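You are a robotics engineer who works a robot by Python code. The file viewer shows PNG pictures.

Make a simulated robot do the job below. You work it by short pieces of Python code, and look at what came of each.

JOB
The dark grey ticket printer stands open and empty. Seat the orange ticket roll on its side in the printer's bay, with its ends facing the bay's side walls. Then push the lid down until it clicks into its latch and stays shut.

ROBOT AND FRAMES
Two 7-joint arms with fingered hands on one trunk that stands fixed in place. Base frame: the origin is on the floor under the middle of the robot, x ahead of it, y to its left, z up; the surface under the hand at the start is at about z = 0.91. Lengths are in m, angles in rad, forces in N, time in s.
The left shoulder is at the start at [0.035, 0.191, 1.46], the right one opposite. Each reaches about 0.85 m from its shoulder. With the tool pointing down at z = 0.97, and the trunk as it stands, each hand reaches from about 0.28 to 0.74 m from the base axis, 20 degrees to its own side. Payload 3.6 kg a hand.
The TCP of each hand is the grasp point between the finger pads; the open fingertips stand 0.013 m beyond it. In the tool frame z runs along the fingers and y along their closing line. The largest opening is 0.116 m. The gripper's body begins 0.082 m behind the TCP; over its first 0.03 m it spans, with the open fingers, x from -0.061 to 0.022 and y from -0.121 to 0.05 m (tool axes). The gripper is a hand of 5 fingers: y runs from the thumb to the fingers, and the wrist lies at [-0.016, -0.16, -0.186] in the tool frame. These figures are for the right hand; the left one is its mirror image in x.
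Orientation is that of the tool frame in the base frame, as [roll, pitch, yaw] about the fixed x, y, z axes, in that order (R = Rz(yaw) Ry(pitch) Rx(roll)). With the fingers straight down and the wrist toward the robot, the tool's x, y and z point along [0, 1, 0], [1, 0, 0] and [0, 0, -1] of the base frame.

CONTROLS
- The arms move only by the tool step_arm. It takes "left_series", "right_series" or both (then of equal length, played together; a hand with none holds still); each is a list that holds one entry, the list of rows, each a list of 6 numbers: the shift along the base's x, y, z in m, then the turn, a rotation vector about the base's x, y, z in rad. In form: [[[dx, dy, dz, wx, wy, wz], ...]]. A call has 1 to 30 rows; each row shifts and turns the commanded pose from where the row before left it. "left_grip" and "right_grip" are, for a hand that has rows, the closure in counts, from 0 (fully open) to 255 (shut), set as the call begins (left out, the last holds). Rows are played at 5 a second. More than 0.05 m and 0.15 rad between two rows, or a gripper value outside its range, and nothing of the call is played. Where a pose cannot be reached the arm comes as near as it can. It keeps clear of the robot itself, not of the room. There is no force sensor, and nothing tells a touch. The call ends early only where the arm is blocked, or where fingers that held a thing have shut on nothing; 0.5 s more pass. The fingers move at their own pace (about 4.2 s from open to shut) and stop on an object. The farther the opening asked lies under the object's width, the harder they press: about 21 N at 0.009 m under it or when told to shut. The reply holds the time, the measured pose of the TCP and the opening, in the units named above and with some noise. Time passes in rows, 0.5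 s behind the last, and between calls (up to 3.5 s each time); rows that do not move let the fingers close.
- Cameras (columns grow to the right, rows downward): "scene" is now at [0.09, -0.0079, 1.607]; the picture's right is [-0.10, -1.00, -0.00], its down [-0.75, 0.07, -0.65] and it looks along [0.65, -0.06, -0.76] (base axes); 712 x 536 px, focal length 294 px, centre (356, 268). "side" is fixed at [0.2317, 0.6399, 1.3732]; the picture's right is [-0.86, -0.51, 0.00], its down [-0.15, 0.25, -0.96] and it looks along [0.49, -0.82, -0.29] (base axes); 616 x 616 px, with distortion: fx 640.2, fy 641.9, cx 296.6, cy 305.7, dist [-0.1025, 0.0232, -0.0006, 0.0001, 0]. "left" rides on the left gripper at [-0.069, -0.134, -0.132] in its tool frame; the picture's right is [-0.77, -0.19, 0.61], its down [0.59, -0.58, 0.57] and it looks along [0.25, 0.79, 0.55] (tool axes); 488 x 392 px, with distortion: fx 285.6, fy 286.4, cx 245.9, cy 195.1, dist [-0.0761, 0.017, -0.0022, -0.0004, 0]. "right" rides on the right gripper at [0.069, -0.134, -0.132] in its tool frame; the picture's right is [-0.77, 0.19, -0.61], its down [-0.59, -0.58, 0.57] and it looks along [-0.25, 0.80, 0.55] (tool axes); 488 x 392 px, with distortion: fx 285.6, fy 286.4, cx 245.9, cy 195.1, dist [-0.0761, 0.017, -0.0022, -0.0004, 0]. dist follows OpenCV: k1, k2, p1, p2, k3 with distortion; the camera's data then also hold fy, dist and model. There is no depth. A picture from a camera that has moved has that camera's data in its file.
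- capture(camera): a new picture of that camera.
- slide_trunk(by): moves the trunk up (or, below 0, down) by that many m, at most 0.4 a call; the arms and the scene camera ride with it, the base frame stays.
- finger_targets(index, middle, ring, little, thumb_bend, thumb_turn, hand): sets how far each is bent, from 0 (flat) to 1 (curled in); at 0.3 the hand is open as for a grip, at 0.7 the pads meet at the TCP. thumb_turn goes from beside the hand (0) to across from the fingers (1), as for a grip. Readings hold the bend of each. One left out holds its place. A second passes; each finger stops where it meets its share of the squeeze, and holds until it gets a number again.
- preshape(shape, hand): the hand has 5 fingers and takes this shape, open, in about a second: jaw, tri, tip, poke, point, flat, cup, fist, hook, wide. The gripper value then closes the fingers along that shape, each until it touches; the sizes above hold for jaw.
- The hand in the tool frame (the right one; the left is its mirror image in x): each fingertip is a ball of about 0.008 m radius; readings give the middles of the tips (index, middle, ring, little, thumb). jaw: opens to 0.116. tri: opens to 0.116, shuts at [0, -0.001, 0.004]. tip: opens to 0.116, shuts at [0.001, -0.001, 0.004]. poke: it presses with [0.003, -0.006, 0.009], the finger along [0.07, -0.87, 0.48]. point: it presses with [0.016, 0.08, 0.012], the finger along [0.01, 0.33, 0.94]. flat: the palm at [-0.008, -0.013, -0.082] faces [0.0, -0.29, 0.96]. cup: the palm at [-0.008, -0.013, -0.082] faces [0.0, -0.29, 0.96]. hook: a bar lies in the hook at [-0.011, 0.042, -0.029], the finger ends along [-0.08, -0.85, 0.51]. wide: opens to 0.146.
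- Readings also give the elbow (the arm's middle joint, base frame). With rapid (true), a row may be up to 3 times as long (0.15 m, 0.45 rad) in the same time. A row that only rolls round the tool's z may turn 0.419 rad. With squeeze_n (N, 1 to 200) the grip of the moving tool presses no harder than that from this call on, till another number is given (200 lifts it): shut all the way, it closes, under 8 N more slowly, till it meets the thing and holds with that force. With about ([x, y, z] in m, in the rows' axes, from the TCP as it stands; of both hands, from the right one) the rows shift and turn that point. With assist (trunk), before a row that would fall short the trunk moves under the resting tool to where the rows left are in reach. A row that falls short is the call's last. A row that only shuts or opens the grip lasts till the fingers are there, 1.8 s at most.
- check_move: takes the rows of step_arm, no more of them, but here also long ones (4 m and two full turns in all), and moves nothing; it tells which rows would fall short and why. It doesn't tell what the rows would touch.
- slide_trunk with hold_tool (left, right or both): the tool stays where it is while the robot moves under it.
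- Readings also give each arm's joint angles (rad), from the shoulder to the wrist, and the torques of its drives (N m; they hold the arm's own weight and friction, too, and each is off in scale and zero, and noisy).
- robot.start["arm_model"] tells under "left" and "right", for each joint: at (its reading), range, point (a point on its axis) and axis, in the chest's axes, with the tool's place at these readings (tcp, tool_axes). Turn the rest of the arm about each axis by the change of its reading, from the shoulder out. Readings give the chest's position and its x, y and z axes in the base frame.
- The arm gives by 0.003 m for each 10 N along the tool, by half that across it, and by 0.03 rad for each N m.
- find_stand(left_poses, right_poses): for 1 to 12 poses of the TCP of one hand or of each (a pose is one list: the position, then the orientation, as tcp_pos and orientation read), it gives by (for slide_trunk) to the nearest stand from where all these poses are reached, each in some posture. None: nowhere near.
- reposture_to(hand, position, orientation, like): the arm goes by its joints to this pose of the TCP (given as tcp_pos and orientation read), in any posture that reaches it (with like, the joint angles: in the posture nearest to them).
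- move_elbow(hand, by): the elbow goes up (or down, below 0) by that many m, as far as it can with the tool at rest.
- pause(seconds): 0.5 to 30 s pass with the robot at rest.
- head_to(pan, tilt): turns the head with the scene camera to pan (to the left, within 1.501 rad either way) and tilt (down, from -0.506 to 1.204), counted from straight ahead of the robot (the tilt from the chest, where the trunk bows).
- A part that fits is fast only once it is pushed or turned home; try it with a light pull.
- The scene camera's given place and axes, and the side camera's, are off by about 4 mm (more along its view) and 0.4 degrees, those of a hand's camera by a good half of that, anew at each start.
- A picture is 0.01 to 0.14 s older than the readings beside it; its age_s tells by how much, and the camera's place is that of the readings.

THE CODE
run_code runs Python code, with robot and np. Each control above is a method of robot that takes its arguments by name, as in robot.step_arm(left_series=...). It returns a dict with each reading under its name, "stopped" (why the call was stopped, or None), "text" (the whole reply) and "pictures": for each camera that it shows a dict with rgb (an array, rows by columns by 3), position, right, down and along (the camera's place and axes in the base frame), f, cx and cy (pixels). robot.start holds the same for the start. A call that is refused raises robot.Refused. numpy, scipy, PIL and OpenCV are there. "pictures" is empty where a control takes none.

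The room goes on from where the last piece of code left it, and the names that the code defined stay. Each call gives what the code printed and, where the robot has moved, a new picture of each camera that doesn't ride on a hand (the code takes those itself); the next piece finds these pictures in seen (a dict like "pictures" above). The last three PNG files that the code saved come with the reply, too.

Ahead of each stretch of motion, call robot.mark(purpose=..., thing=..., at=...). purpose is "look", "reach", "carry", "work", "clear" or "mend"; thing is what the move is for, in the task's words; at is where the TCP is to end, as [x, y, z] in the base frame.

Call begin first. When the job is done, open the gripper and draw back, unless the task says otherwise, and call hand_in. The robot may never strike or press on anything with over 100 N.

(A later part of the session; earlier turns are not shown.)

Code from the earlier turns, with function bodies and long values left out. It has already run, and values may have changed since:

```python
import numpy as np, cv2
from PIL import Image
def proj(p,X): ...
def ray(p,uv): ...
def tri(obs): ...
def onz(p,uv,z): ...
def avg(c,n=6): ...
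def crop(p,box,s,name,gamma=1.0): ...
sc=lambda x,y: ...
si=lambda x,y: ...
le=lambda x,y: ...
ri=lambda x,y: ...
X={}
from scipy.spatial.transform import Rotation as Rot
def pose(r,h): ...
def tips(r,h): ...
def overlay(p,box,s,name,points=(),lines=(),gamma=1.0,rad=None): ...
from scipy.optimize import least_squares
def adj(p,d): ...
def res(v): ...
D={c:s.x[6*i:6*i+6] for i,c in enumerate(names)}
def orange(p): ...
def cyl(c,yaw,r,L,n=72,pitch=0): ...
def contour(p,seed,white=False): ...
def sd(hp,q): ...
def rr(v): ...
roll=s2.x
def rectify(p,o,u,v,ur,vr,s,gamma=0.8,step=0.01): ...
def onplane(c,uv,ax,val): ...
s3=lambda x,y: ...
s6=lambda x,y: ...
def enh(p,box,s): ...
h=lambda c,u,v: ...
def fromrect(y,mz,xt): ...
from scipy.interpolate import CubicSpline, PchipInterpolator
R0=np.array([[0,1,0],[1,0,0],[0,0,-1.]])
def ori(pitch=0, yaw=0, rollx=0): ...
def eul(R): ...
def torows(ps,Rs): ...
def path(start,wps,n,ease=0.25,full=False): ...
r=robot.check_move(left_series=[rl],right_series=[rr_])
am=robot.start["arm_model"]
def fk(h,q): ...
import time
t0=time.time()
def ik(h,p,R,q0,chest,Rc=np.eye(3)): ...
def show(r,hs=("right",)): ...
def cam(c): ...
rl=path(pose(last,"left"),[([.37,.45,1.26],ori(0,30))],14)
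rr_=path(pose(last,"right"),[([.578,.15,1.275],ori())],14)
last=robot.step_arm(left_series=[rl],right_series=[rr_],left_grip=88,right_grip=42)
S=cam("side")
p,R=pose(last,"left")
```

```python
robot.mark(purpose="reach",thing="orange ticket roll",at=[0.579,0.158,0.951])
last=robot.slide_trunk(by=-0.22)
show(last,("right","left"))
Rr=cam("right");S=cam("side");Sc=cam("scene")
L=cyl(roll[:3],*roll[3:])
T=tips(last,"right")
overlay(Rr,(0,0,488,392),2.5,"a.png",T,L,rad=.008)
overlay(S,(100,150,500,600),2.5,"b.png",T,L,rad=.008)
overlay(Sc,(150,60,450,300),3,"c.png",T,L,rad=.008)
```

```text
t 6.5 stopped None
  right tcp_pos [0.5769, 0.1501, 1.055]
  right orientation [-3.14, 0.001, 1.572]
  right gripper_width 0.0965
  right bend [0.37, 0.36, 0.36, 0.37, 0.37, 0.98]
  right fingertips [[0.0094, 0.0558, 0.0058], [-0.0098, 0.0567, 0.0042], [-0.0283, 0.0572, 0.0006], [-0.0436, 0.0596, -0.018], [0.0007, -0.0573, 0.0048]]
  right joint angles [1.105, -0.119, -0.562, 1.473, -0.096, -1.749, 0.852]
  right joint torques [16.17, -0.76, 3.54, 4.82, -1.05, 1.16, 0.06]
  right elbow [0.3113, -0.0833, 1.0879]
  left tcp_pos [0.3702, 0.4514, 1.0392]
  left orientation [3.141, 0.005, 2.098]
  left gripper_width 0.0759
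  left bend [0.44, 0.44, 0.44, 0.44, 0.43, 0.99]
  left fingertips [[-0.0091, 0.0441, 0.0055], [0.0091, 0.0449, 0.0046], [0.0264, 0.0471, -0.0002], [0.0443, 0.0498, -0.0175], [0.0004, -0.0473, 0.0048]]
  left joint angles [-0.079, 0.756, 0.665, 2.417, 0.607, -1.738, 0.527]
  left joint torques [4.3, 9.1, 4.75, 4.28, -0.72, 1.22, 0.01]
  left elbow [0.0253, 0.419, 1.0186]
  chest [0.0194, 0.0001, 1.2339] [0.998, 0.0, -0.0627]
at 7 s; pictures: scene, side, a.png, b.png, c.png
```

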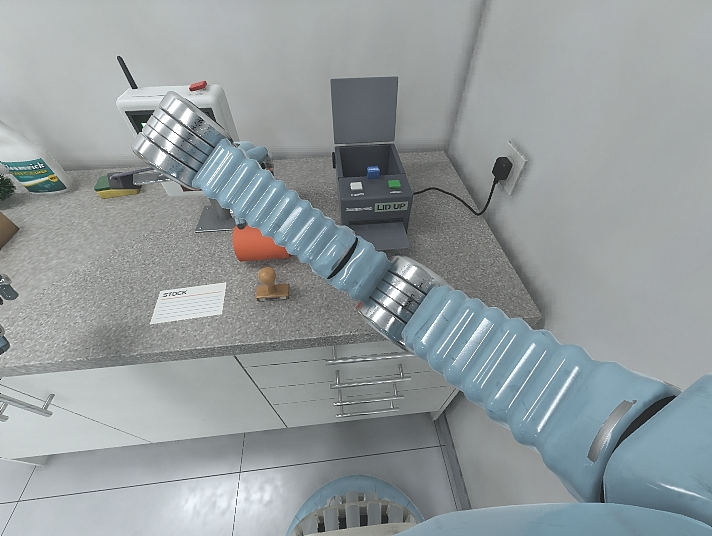

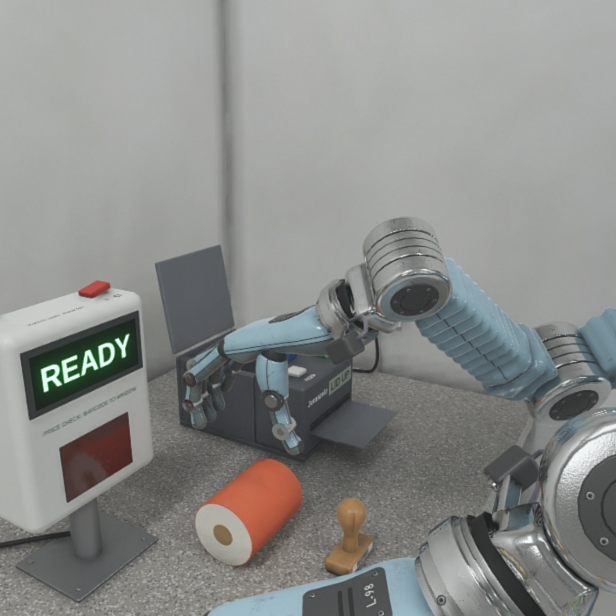

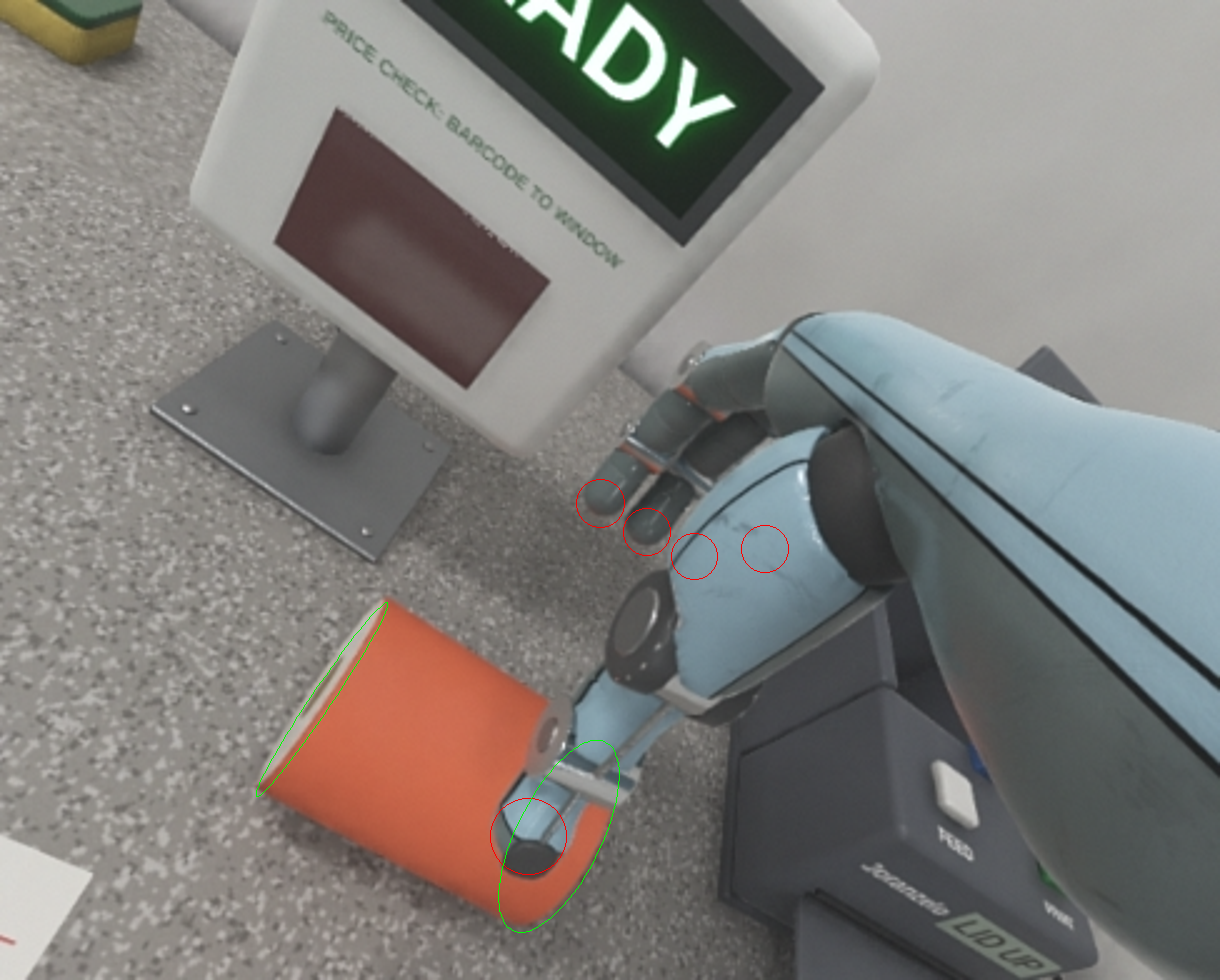

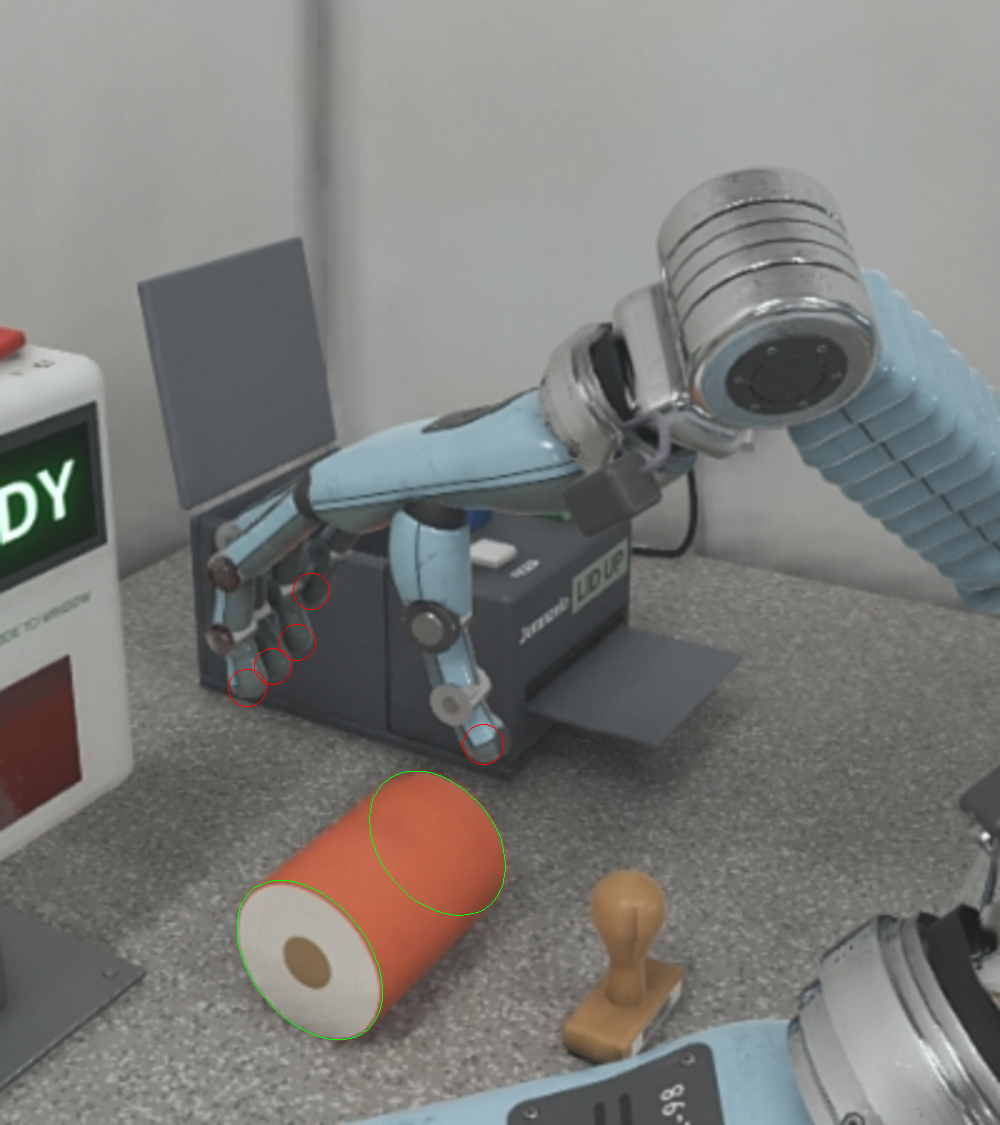

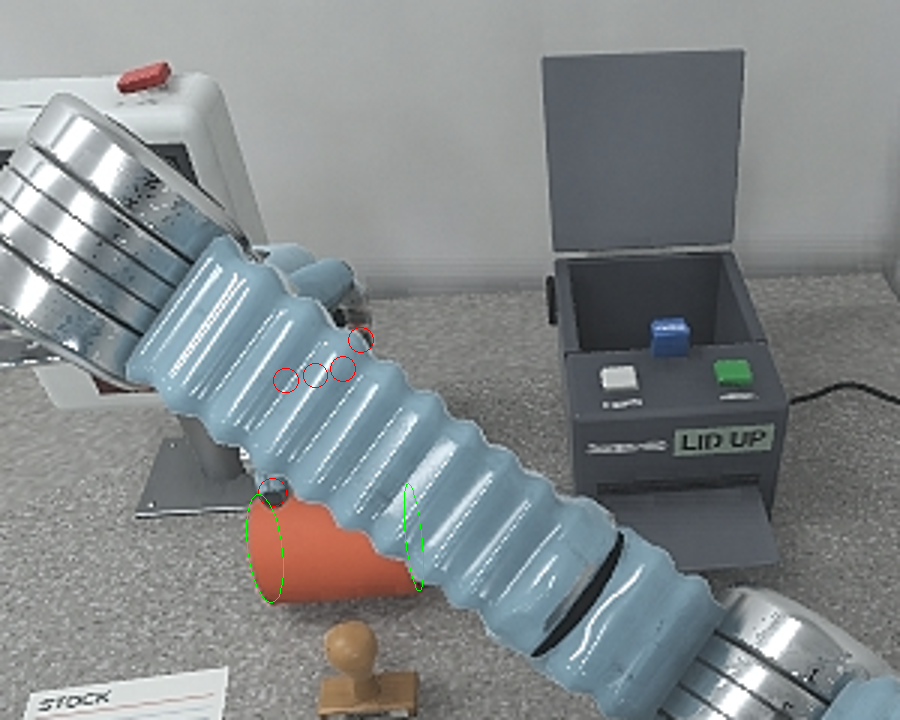

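```python
rows=path(pose(last,"right"),[([.579,.158,.950],ori(3,0.4))],8,ease=.35)
c=robot.check_move(right_series=[rows]);print(c["text"])
if "every row is in reach" in c["text"]:
    last=robot.step_arm(right_series=[rows]);show(last)
    if last["stopped"] is None and np.linalg.norm(np.array(last["right_tcp_pos"])-[.579,.158,.95])<.004:
        last=robot.step_arm(right_series=[[[0]*6]],right_grip=112);show(last)
Rr=cam("right");S=cam("side")
T=tips(last,"right")
overlay(Rr,(0,0,488,392),2.5,"a.png",T,L,rad=.008)
overlay(S,(150,400,400,600),5,"b.png",T,L,rad=.008)
```

```text
every row is in reach
right fingertips at the last pose, as now bent (base frame): [[0.636, 0.168, 0.948], [0.637, 0.149, 0.949], [0.637, 0.131, 0.953], [0.638, 0.115, 0.97], [0.523, 0.158, 0.942]]
t 8.4 stopped None
  right tcp_pos [0.5784, 0.1596, 0.9495]
  right orientation [3.087, 0.005, 1.576]
  right gripper_width 0.0965
  right bend [0.37, 0.36, 0.36, 0.37, 0.37, 0.98]
  right fingertips [[0.0094, 0.0558, 0.0058], [-0.0098, 0.0567, 0.0042], [-0.0283, 0.0572, 0.0006], [-0.0436, 0.0596, -0.018], [0.0007, -0.0573, 0.0048]]
  right joint angles [1.007, -0.017, -0.862, 1.396, -0.073, -1.525, 1.119]
  right joint torques [16.09, -2.01, 4.96, 4.86, -1.3, 0.81, 0.04]
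  right elbow [0.3, -0.119, 1.0574]
  chest [0.0195, 0.0002, 1.2335] [0.998, 0.0, -0.063]
t 9.5 stopped None
  right tcp_pos [0.5787, 0.1595, 0.95]
  right orientation [3.085, 0.002, 1.578]
  right gripper_width 0.0794
  right bend [0.44, 0.44, 0.44, 0.47, 0.41, 0.99]
  right fingertips [[0.0075, 0.0459, 0.0048], [-0.0097, 0.0457, 0.0045], [-0.0281, 0.046, -0.0005], [-0.0443, 0.0439, -0.0173], [-0.0002, -0.0482, 0.0052]]
  right joint angles [1.007, -0.016, -0.86, 1.398, -0.072, -1.524, 1.117]
  right joint torques [15.6, -0.94, 4.93, 3.99, -1.1, 0.41, -0.01]
  right elbow [0.2998, -0.1188, 1.0568]
  chest [0.0195, 0.0003, 1.2336] [0.998, 0.0002, -0.0629]
at 10 s; pictures: scene, side, a.png, b.png
```

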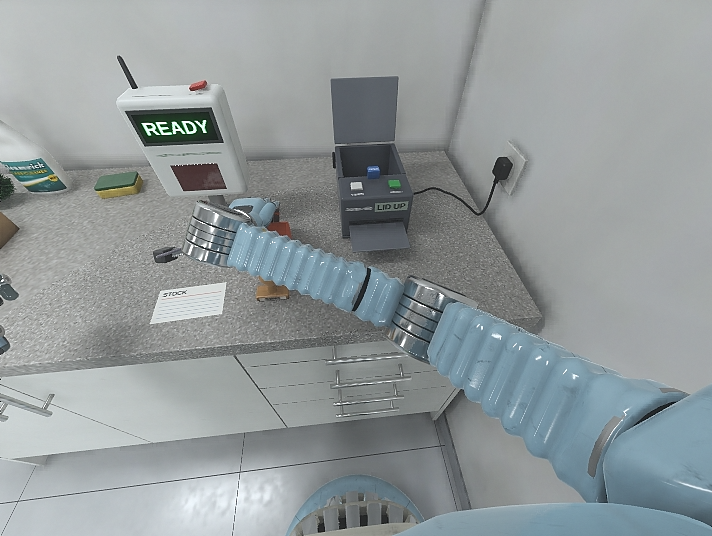

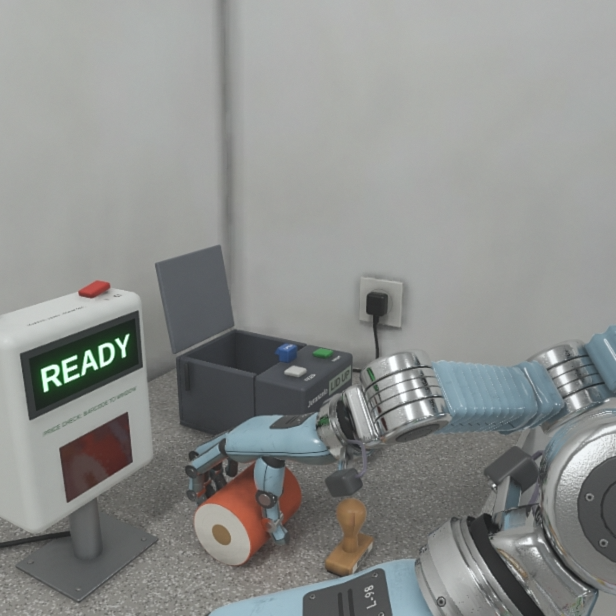

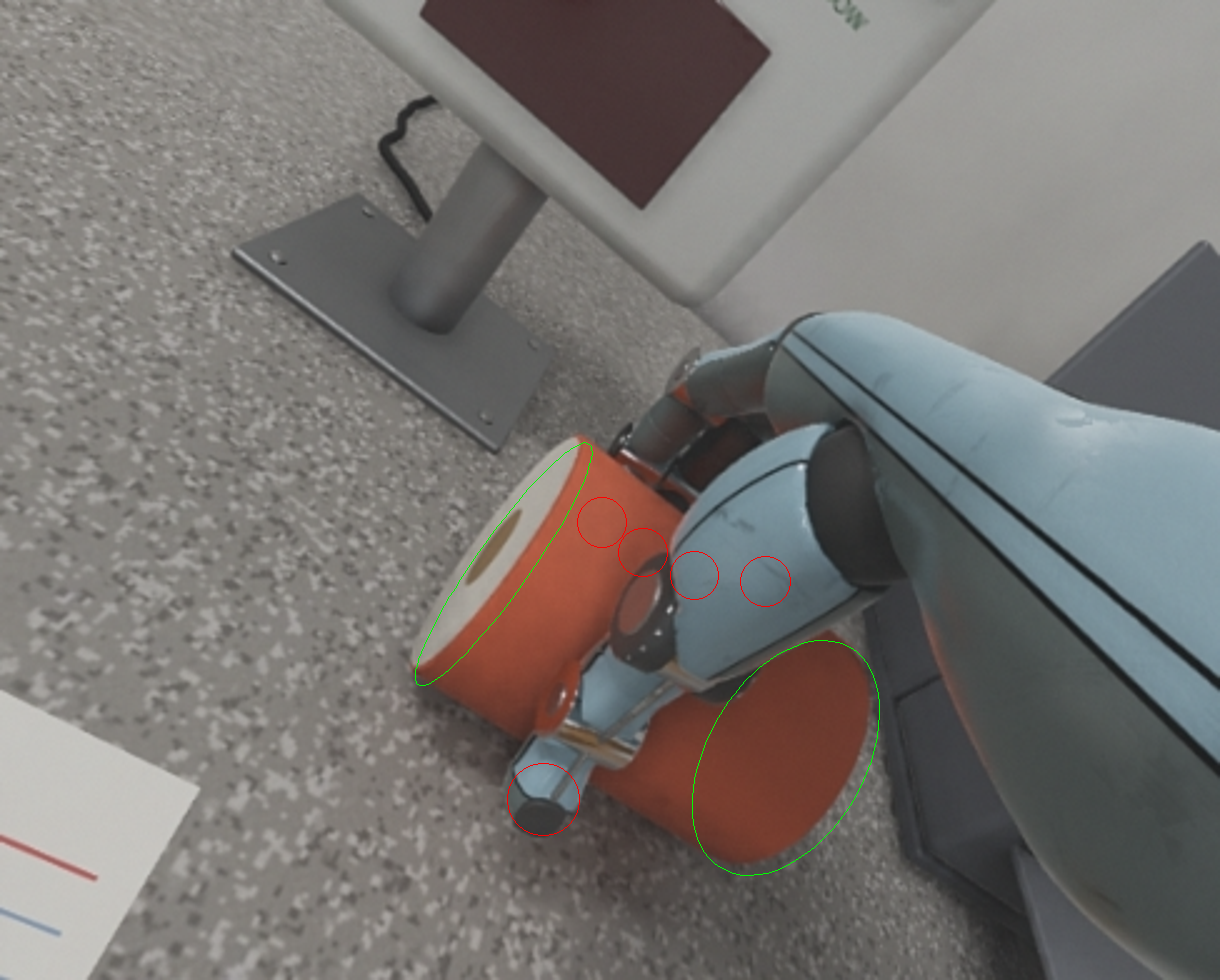

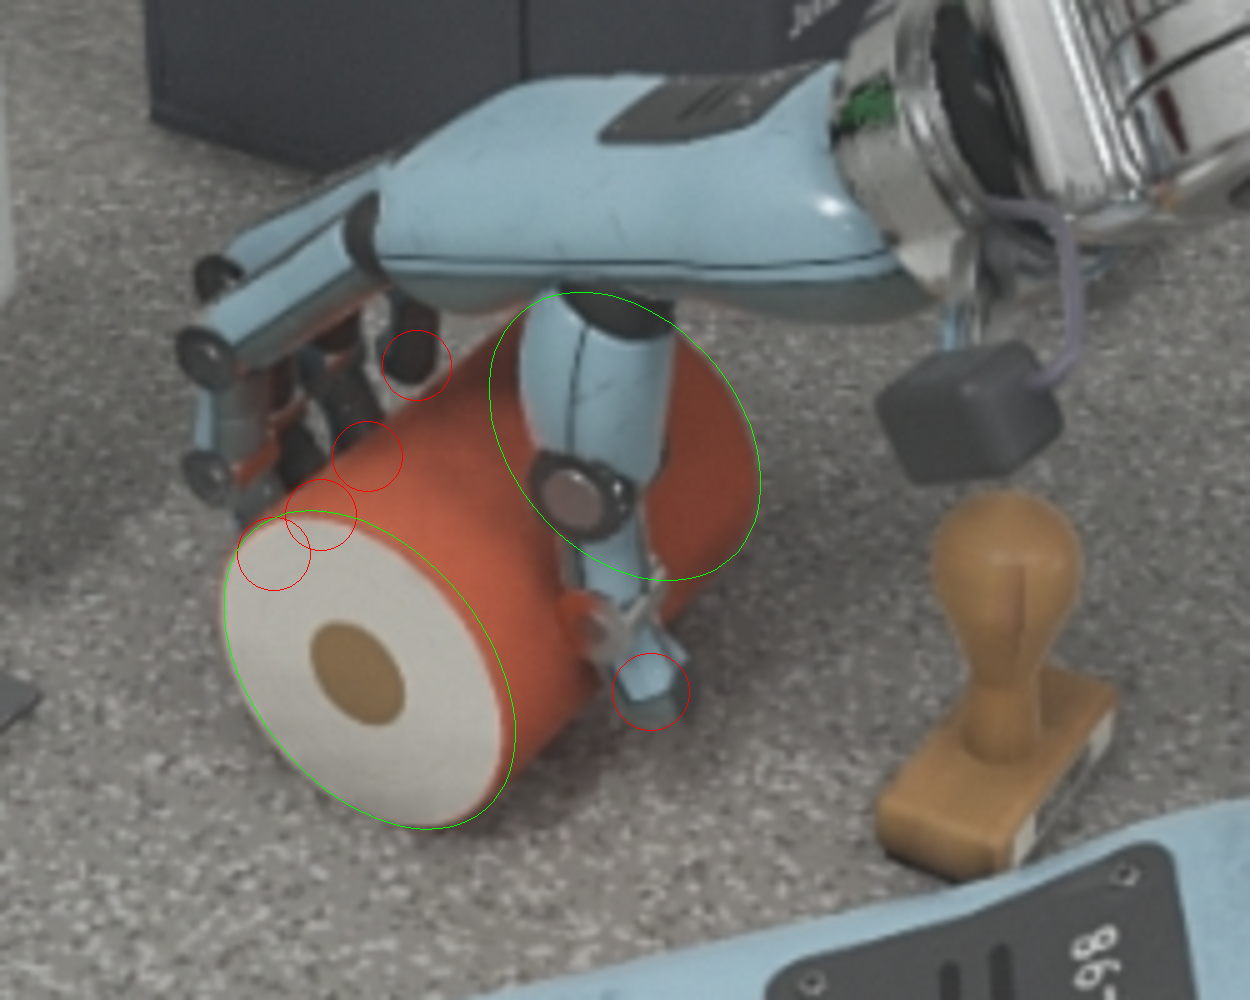

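```python
grasp=last;Rr0=Rr
robot.mark(purpose="carry",thing="orange ticket roll",at=[0.749,-0.078,0.962])
rows=path(pose(last,"right"),[([.580,.150,1.0],ori(3,0.2))],5,ease=.4)
last=robot.step_arm(right_series=[rows]);show(last)
Rr=cam("right");S=cam("side")
T=tips(last,"right")
pg,Rg=pose(grasp,"right");p,R=pose(last,"right")
ct=Rg.T@(roll[:3]+[.0015,0,0]-pg)
L=cyl(p+R@ct,0,*roll[4:])
overlay(Rr,(0,0,488,392),2.5,"a.png",T,L,rad=.008)
overlay(S,(150,360,400,560),5,"b.png",T,L,rad=.008)
```

```text
t 11.1 stopped None
  right tcp_pos [0.5808, 0.1495, 1.0004]
  right orientation [3.086, 0.002, 1.575]
  right gripper_width 0.0794
  right bend [0.44, 0.44, 0.44, 0.48, 0.41, 0.99]
  right fingertips [[0.0093, 0.0444, 0.0042], [-0.0098, 0.0472, 0.0045], [-0.0281, 0.046, -0.0005], [-0.0443, 0.0427, -0.0165], [-0.0002, -0.0482, 0.0052]]
  right joint angles [1.065, 0.0, -0.785, 1.48, -0.026, -1.63, 1.051]
  right joint torques [17.84, -1.63, 5.52, 5.45, -1.74, 1.14, 0.04]
  right elbow [0.3151, -0.1176, 1.072]
  chest [0.0198, 0.0003, 1.2335] [0.998, -0.0001, -0.0632]
at 11 s; pictures: scene, side, a.png, b.png
```

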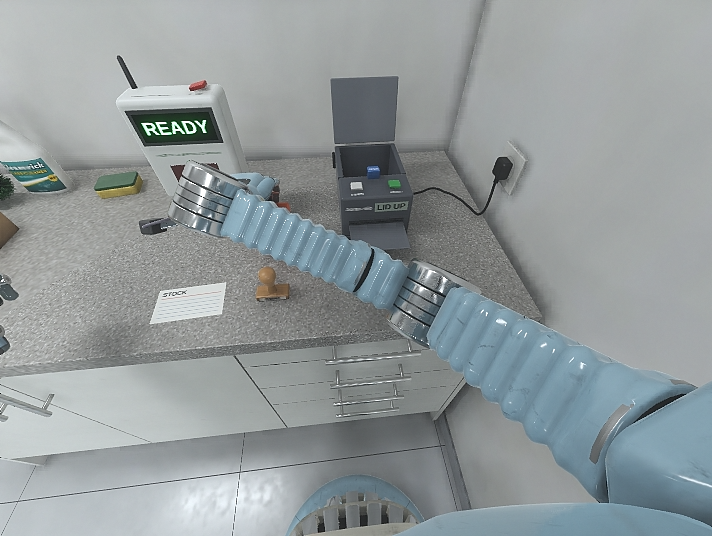

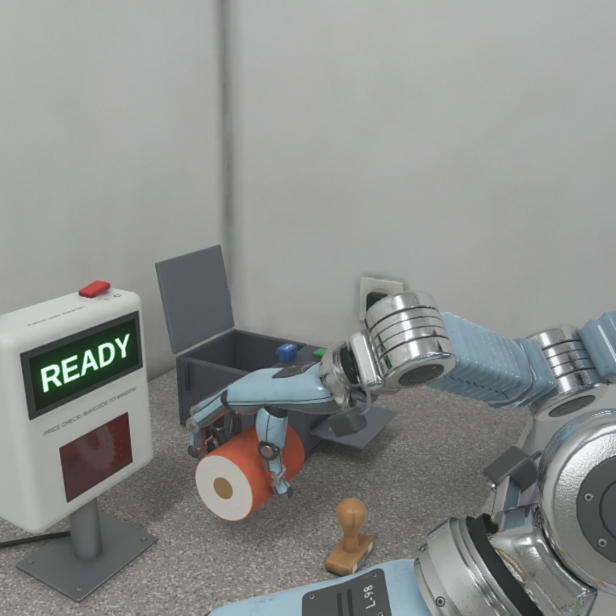

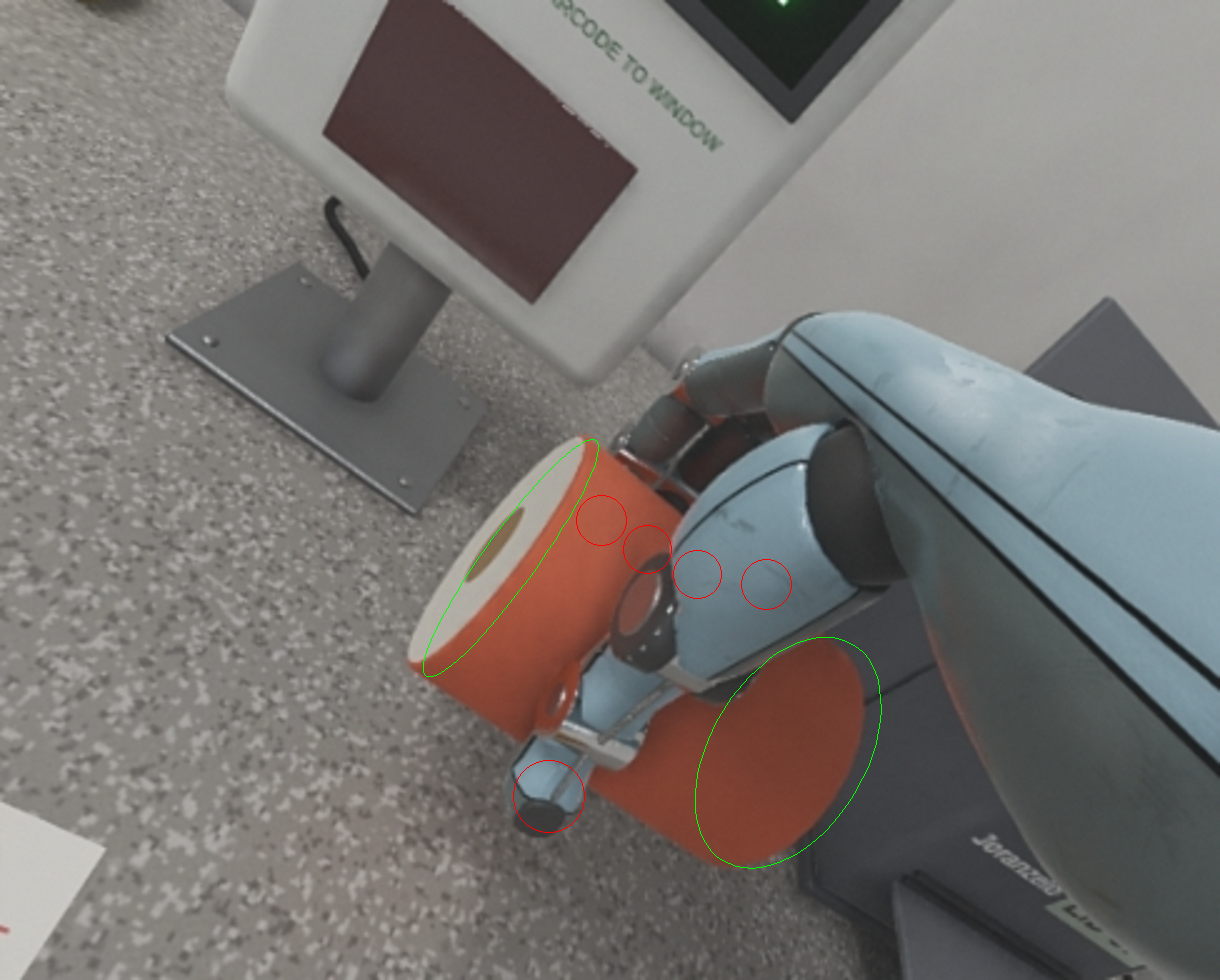

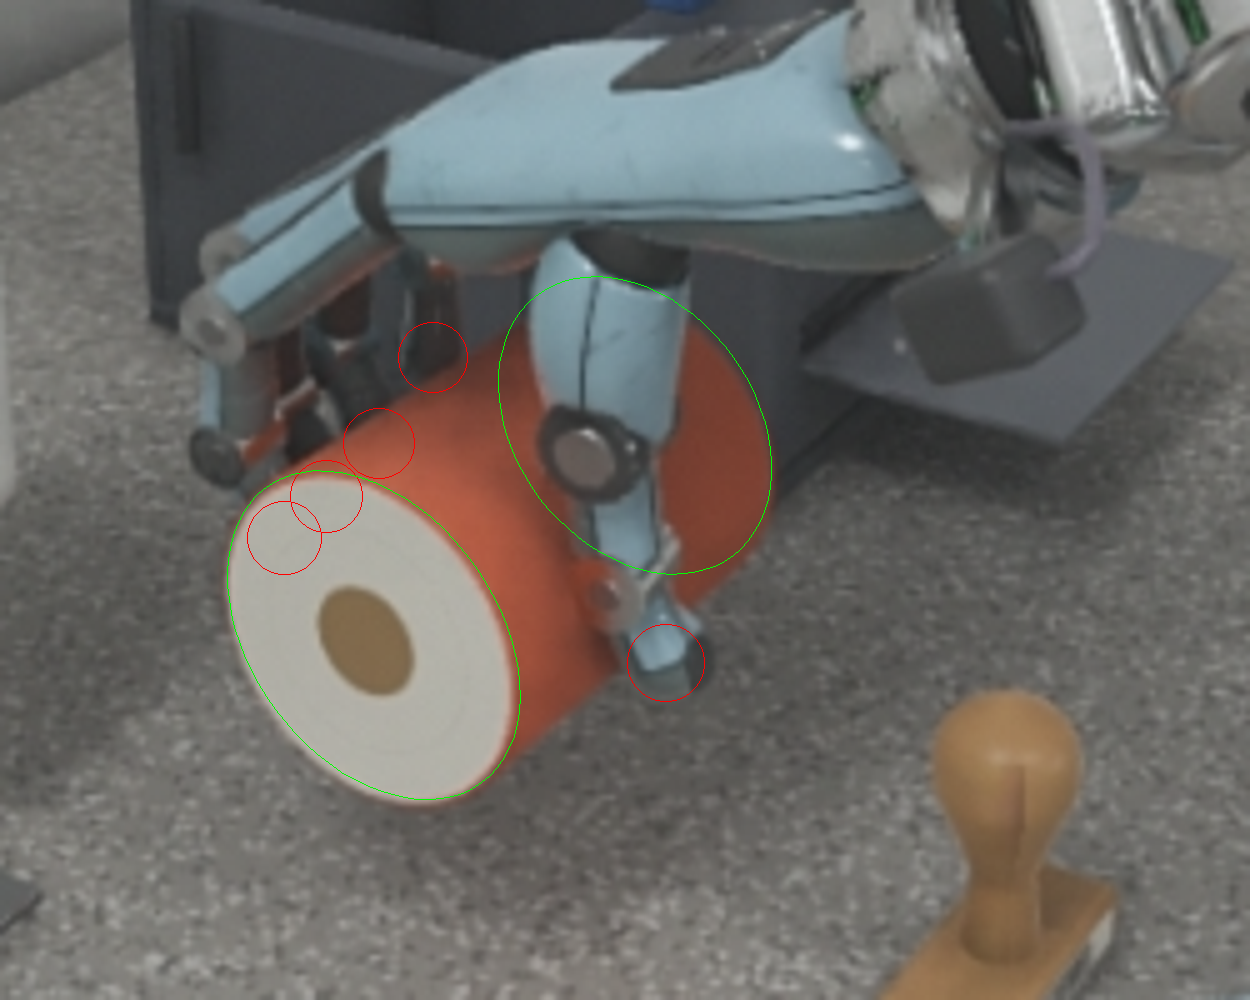

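```python
def fitroll(cams,v0):
    data=[]
    for p in cams:
        a=p["rgb"].astype(float);S_=4
        o=(a[...,0]-a[...,1])/(a[...,0]+a[...,1]+1)
        o=cv2.resize(o,None,fx=S_,fy=S_,interpolation=cv2.INTER_LINEAR)
        m=(o>0.19).astype(np.uint8)
        cc=[c[:,0] for c in cv2.findContours(m,cv2.RETR_EXTERNAL,cv2.CHAIN_APPROX_NONE)[0] if len(c)>150]
        q=(np.vstack(cc)[::4]+.5)/S_-.5
        A=proj(p,np.vstack(cyl(v0[:3],v0[3],*roll[4:],pitch=v0[4])))
        q=q[np.abs(sd(A,q))<14]
        q=q[sd(q,q)>-0.8]
        data.append(q)
    def f(v):
        A=np.vstack(cyl(v[:3],v[3],*roll[4:],pitch=v[4]))
        return np.concatenate([sd(proj(p,A),q) for p,q in zip(cams,data)])
    s=least_squares(f,v0,loss="soft_l1",x_scale=[.01,.01,.01,.1,.1])
    s=least_squares(f,s.x,loss="cauchy",x_scale=[.01,.01,.01,.1,.1])
    return s.x,np.median(np.abs(s.fun))
def inhand(r,cams,name=None):
    p,R=pose(r,"right")
    v,e=fitroll(cams,np.r_[p+R@ct,0,0.04])
    print("centre",v[:3],"yaw,tilt deg",np.degrees(v[3:]),"in tool",R.T@(v[:3]-p),"err",round(e,2));return v
inhand(grasp,[Rr0]);inhand(last,[Rr]);v=inhand(last,[Rr,S])
L=cyl(v[:3],v[3],*roll[4:],pitch=v[4])
overlay(Rr,(120,120,400,392),3,"a.png",lines=L)
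overlay(S,(150,360,400,560),4,"b.png",lines=L)
```

```text
centre [0.5813 0.1463 0.9518] yaw,tilt deg [3.0786 3.6924] in tool [-0.0132  0.0026 -0.0016] err 0.3
centre [0.5817 0.1376 1.001 ] yaw,tilt deg [2.1568 5.0487] in tool [-0.0119  0.0009 -0.0005] err 0.21
centre [0.5816 0.1377 1.0011] yaw,tilt deg [1.9002 4.8316] in tool [-0.0118  0.0008 -0.0006] err 0.27
at 11 s; pictures: a.png, b.png
```

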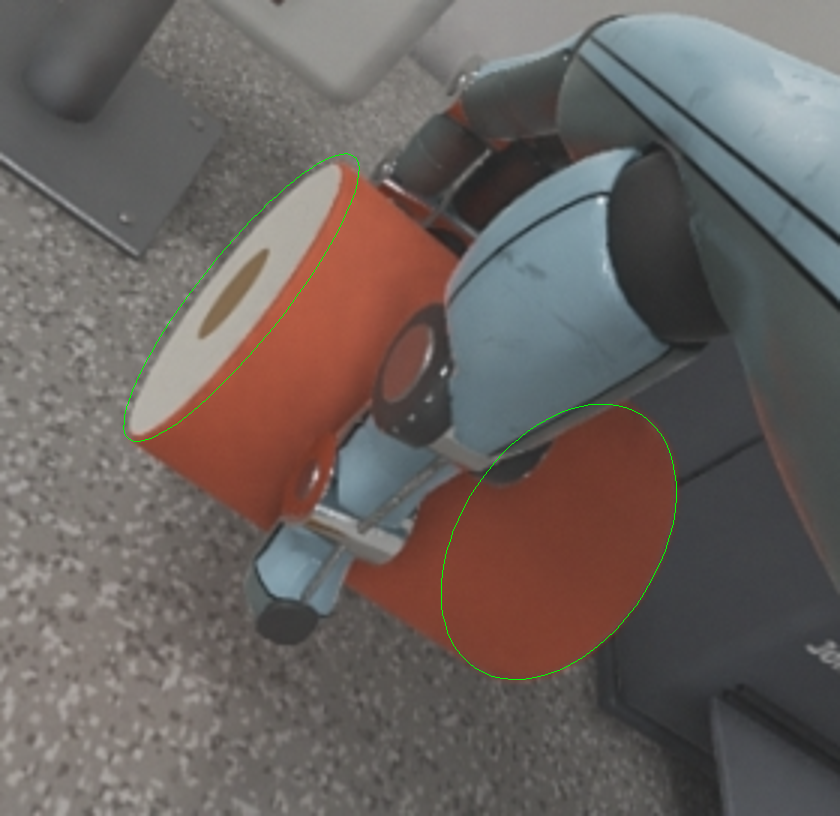

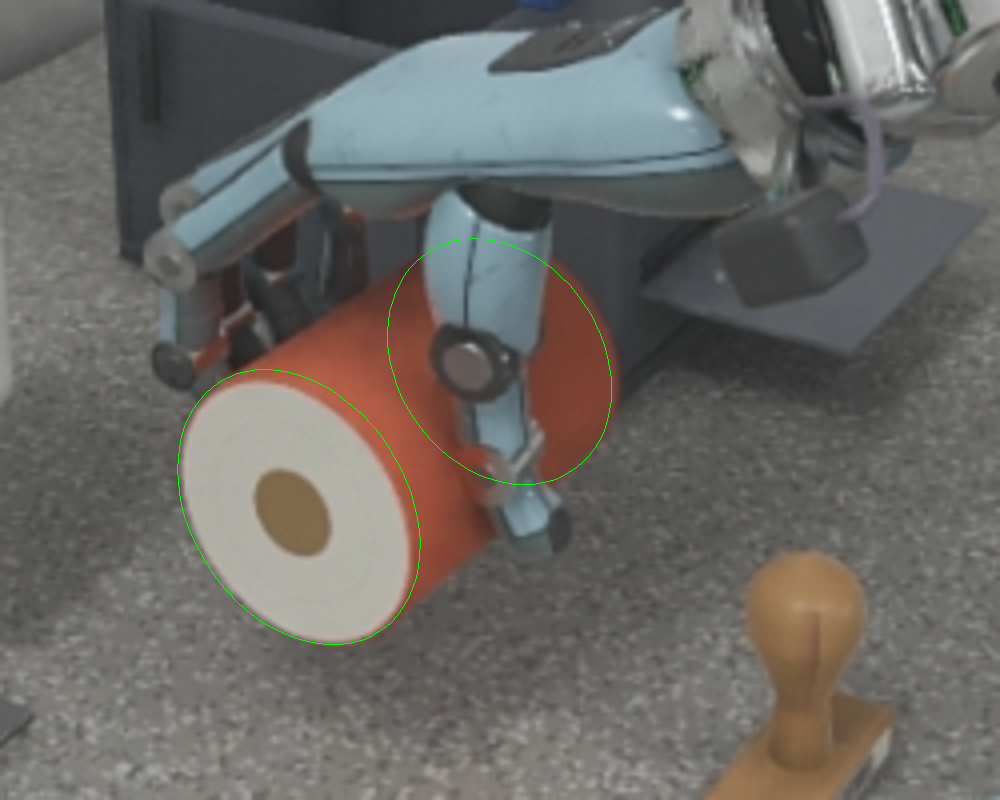

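```python
wps=[([.59,.115,1.07],ori(3,0)),([.65,.035,1.112],ori(3,0)),([.725,-.055,1.112],ori(3,0)),([.752,-.079,1.085],ori(3,0))]
rows=path(pose(last,"right"),wps,18,ease=.3)
c=robot.check_move(right_series=[rows+[[0,0,-.06,0,0,0],[0,0,-.065,0,0,0]]]);print(c["text"])
if "every row is in reach" in c["text"]:
    last=robot.step_arm(right_series=[rows]);show(last)
Rr=cam("right");S=cam("side");Sc=cam("scene")
ct=np.array([-.015,.001,0.001])
def views(r):
    global Rr,S,Sc
    Rr=cam("right");S=cam("side");Sc=cam("scene")
    T=tips(r,"right");p,R=pose(r,"right")
    L=[np.array([X[k] for k in ["inBL","inBR","inFR","inFL","inBL"]]),np.array([X[k] for k in ["lidBL","lidBR","lidTR","lidTL","lidBL"]])]
    overlay(Rr,(0,0,488,392),2.5,"a.png",T,L,rad=.008,gamma=.8)
    overlay(S,(140,200,400,420),5,"b.png",T,L,rad=.008,gamma=.8)
    overlay(Sc,(290,50,450,230),5,"c.png",T,L,rad=.008,gamma=.8)
views(last)
```

```text
every row is in reach
right fingertips at the last pose, as now bent (base frame): [[0.797, -0.071, 0.957], [0.798, -0.09, 0.957], [0.798, -0.108, 0.962], [0.794, -0.124, 0.978], [0.704, -0.079, 0.952]]
t 15.6 stopped None
  right tcp_pos [0.7524, -0.0799, 1.0848]
  right orientation [3.092, -0.003, 1.571]
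  right gripper_width 0.0794
  right bend [0.44, 0.44, 0.44, 0.48, 0.41, 0.99]
  right fingertips [[0.0093, 0.0444, 0.0042], [-0.0098, 0.0472, 0.0045], [-0.0281, 0.046, -0.0005], [-0.0443, 0.0427, -0.0165], [-0.0002, -0.0482, 0.0052]]
  right joint angles [1.244, 0.473, -0.567, 1.175, 0.463, -1.257, 0.653]
  right joint torques [23.09, 5.91, 6.94, 4.77, -1.15, 1.56, 0.06]
  right elbow [0.3556, -0.2477, 1.1655]
  chest [0.019, 0.0002, 1.2344] [0.998, 0.0, -0.0634]
at 16 s; pictures: scene, side, a.png, b.png, c.png
```

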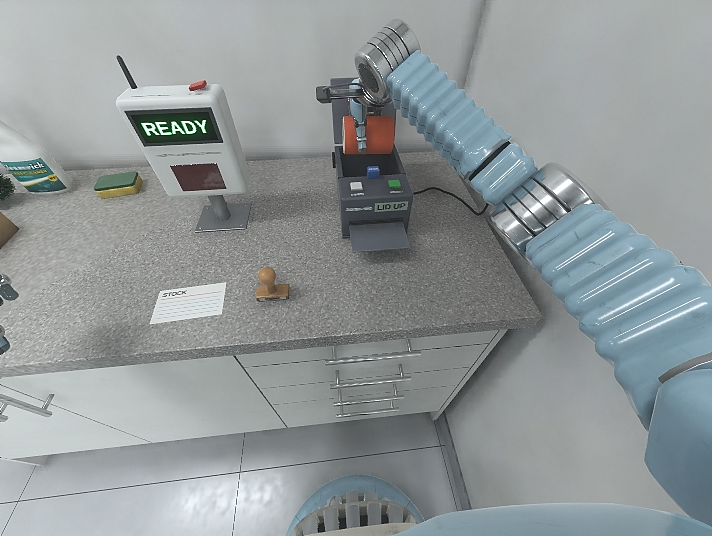

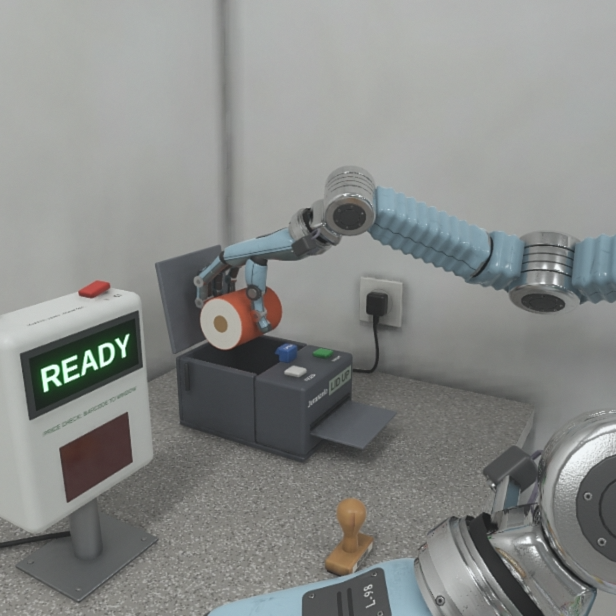

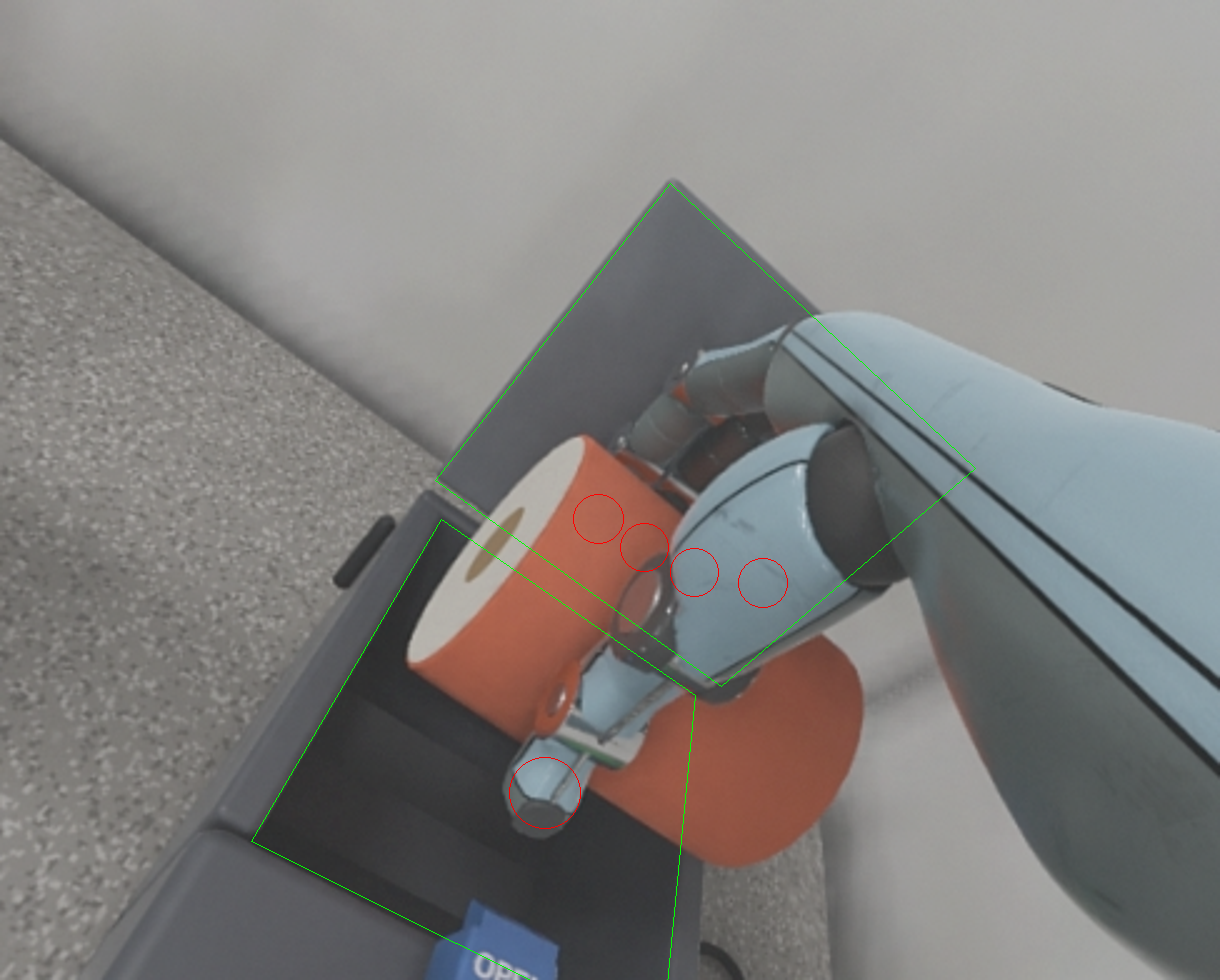

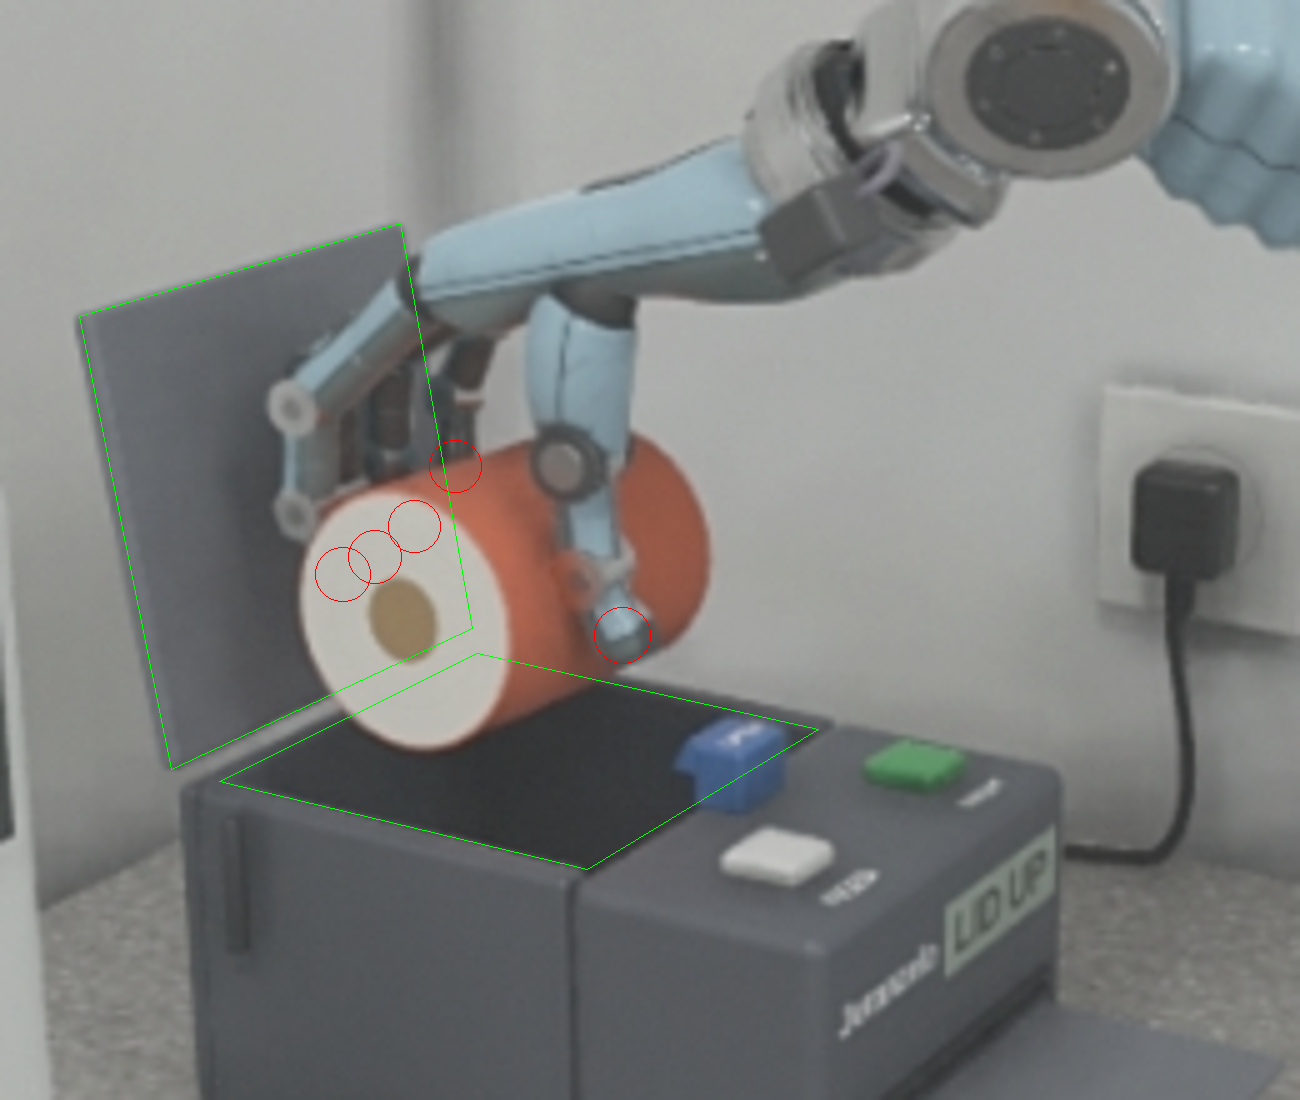

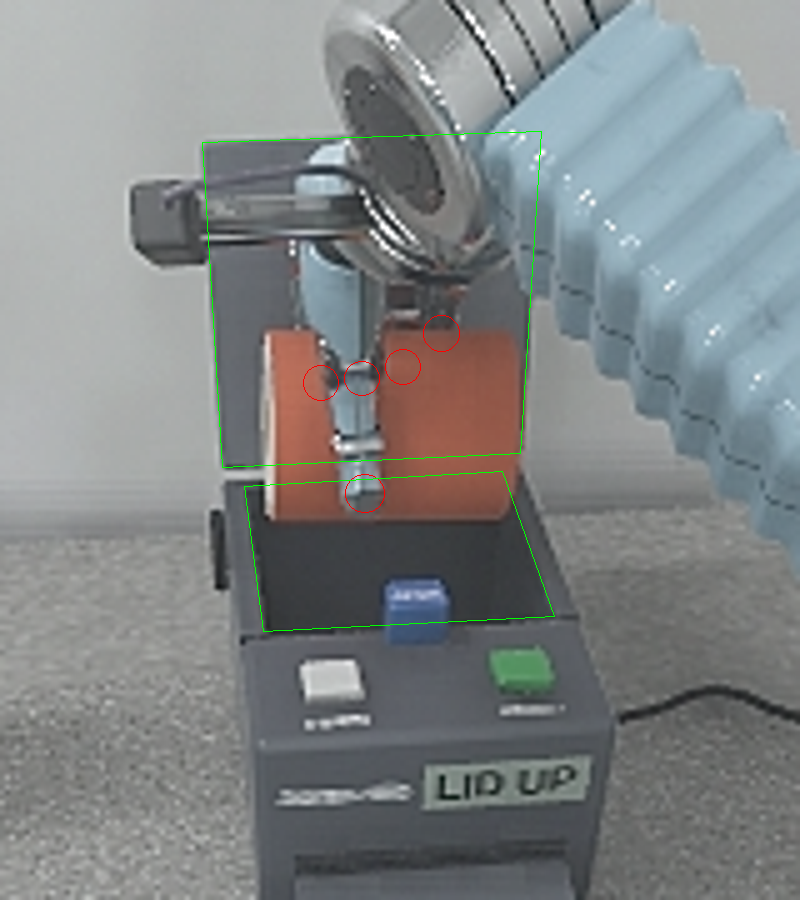

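```python
def enh(p,box,s,lo,hi,bl=.7):
    a=p["rgb"].astype(float)[box[1]:box[3],box[0]:box[2]]
    a=cv2.GaussianBlur(a,(0,0),bl)
    a=np.clip((a-lo)/(hi-lo),0,1)*255
    return cv2.resize(a.astype(np.uint8),None,fx=s,fy=s,interpolation=cv2.INTER_CUBIC)
Image.fromarray(enh(Rr,(80,240,300,392),5,15,50)).save("a.png")
rectify(Rr,[0,0,1.025],[0,-1,0],[1,0,0],(0.01,.13),(.66,.845),6000,gamma=.6).save("b.png")
rectify(Rr,[0,0,1.038],[0,-1,0],[1,0,0],(0.06,.13),(.67,.72),9000,gamma=.7,step=.005).save("c.png")
Rr_above=Rr
print("core L end",tri([(Rr,(495/2.5-.5,545/2.5-.5)),(S,(140+403/5-.5,200+619/5-.5))]))
```

```text
core L end (array([ 0.7547, -0.043 ,  1.0847]), [array([-0.5,  1.1]), array([-0.4, -0.3])])
at 16 s; pictures: a.png, b.png, c.png
```

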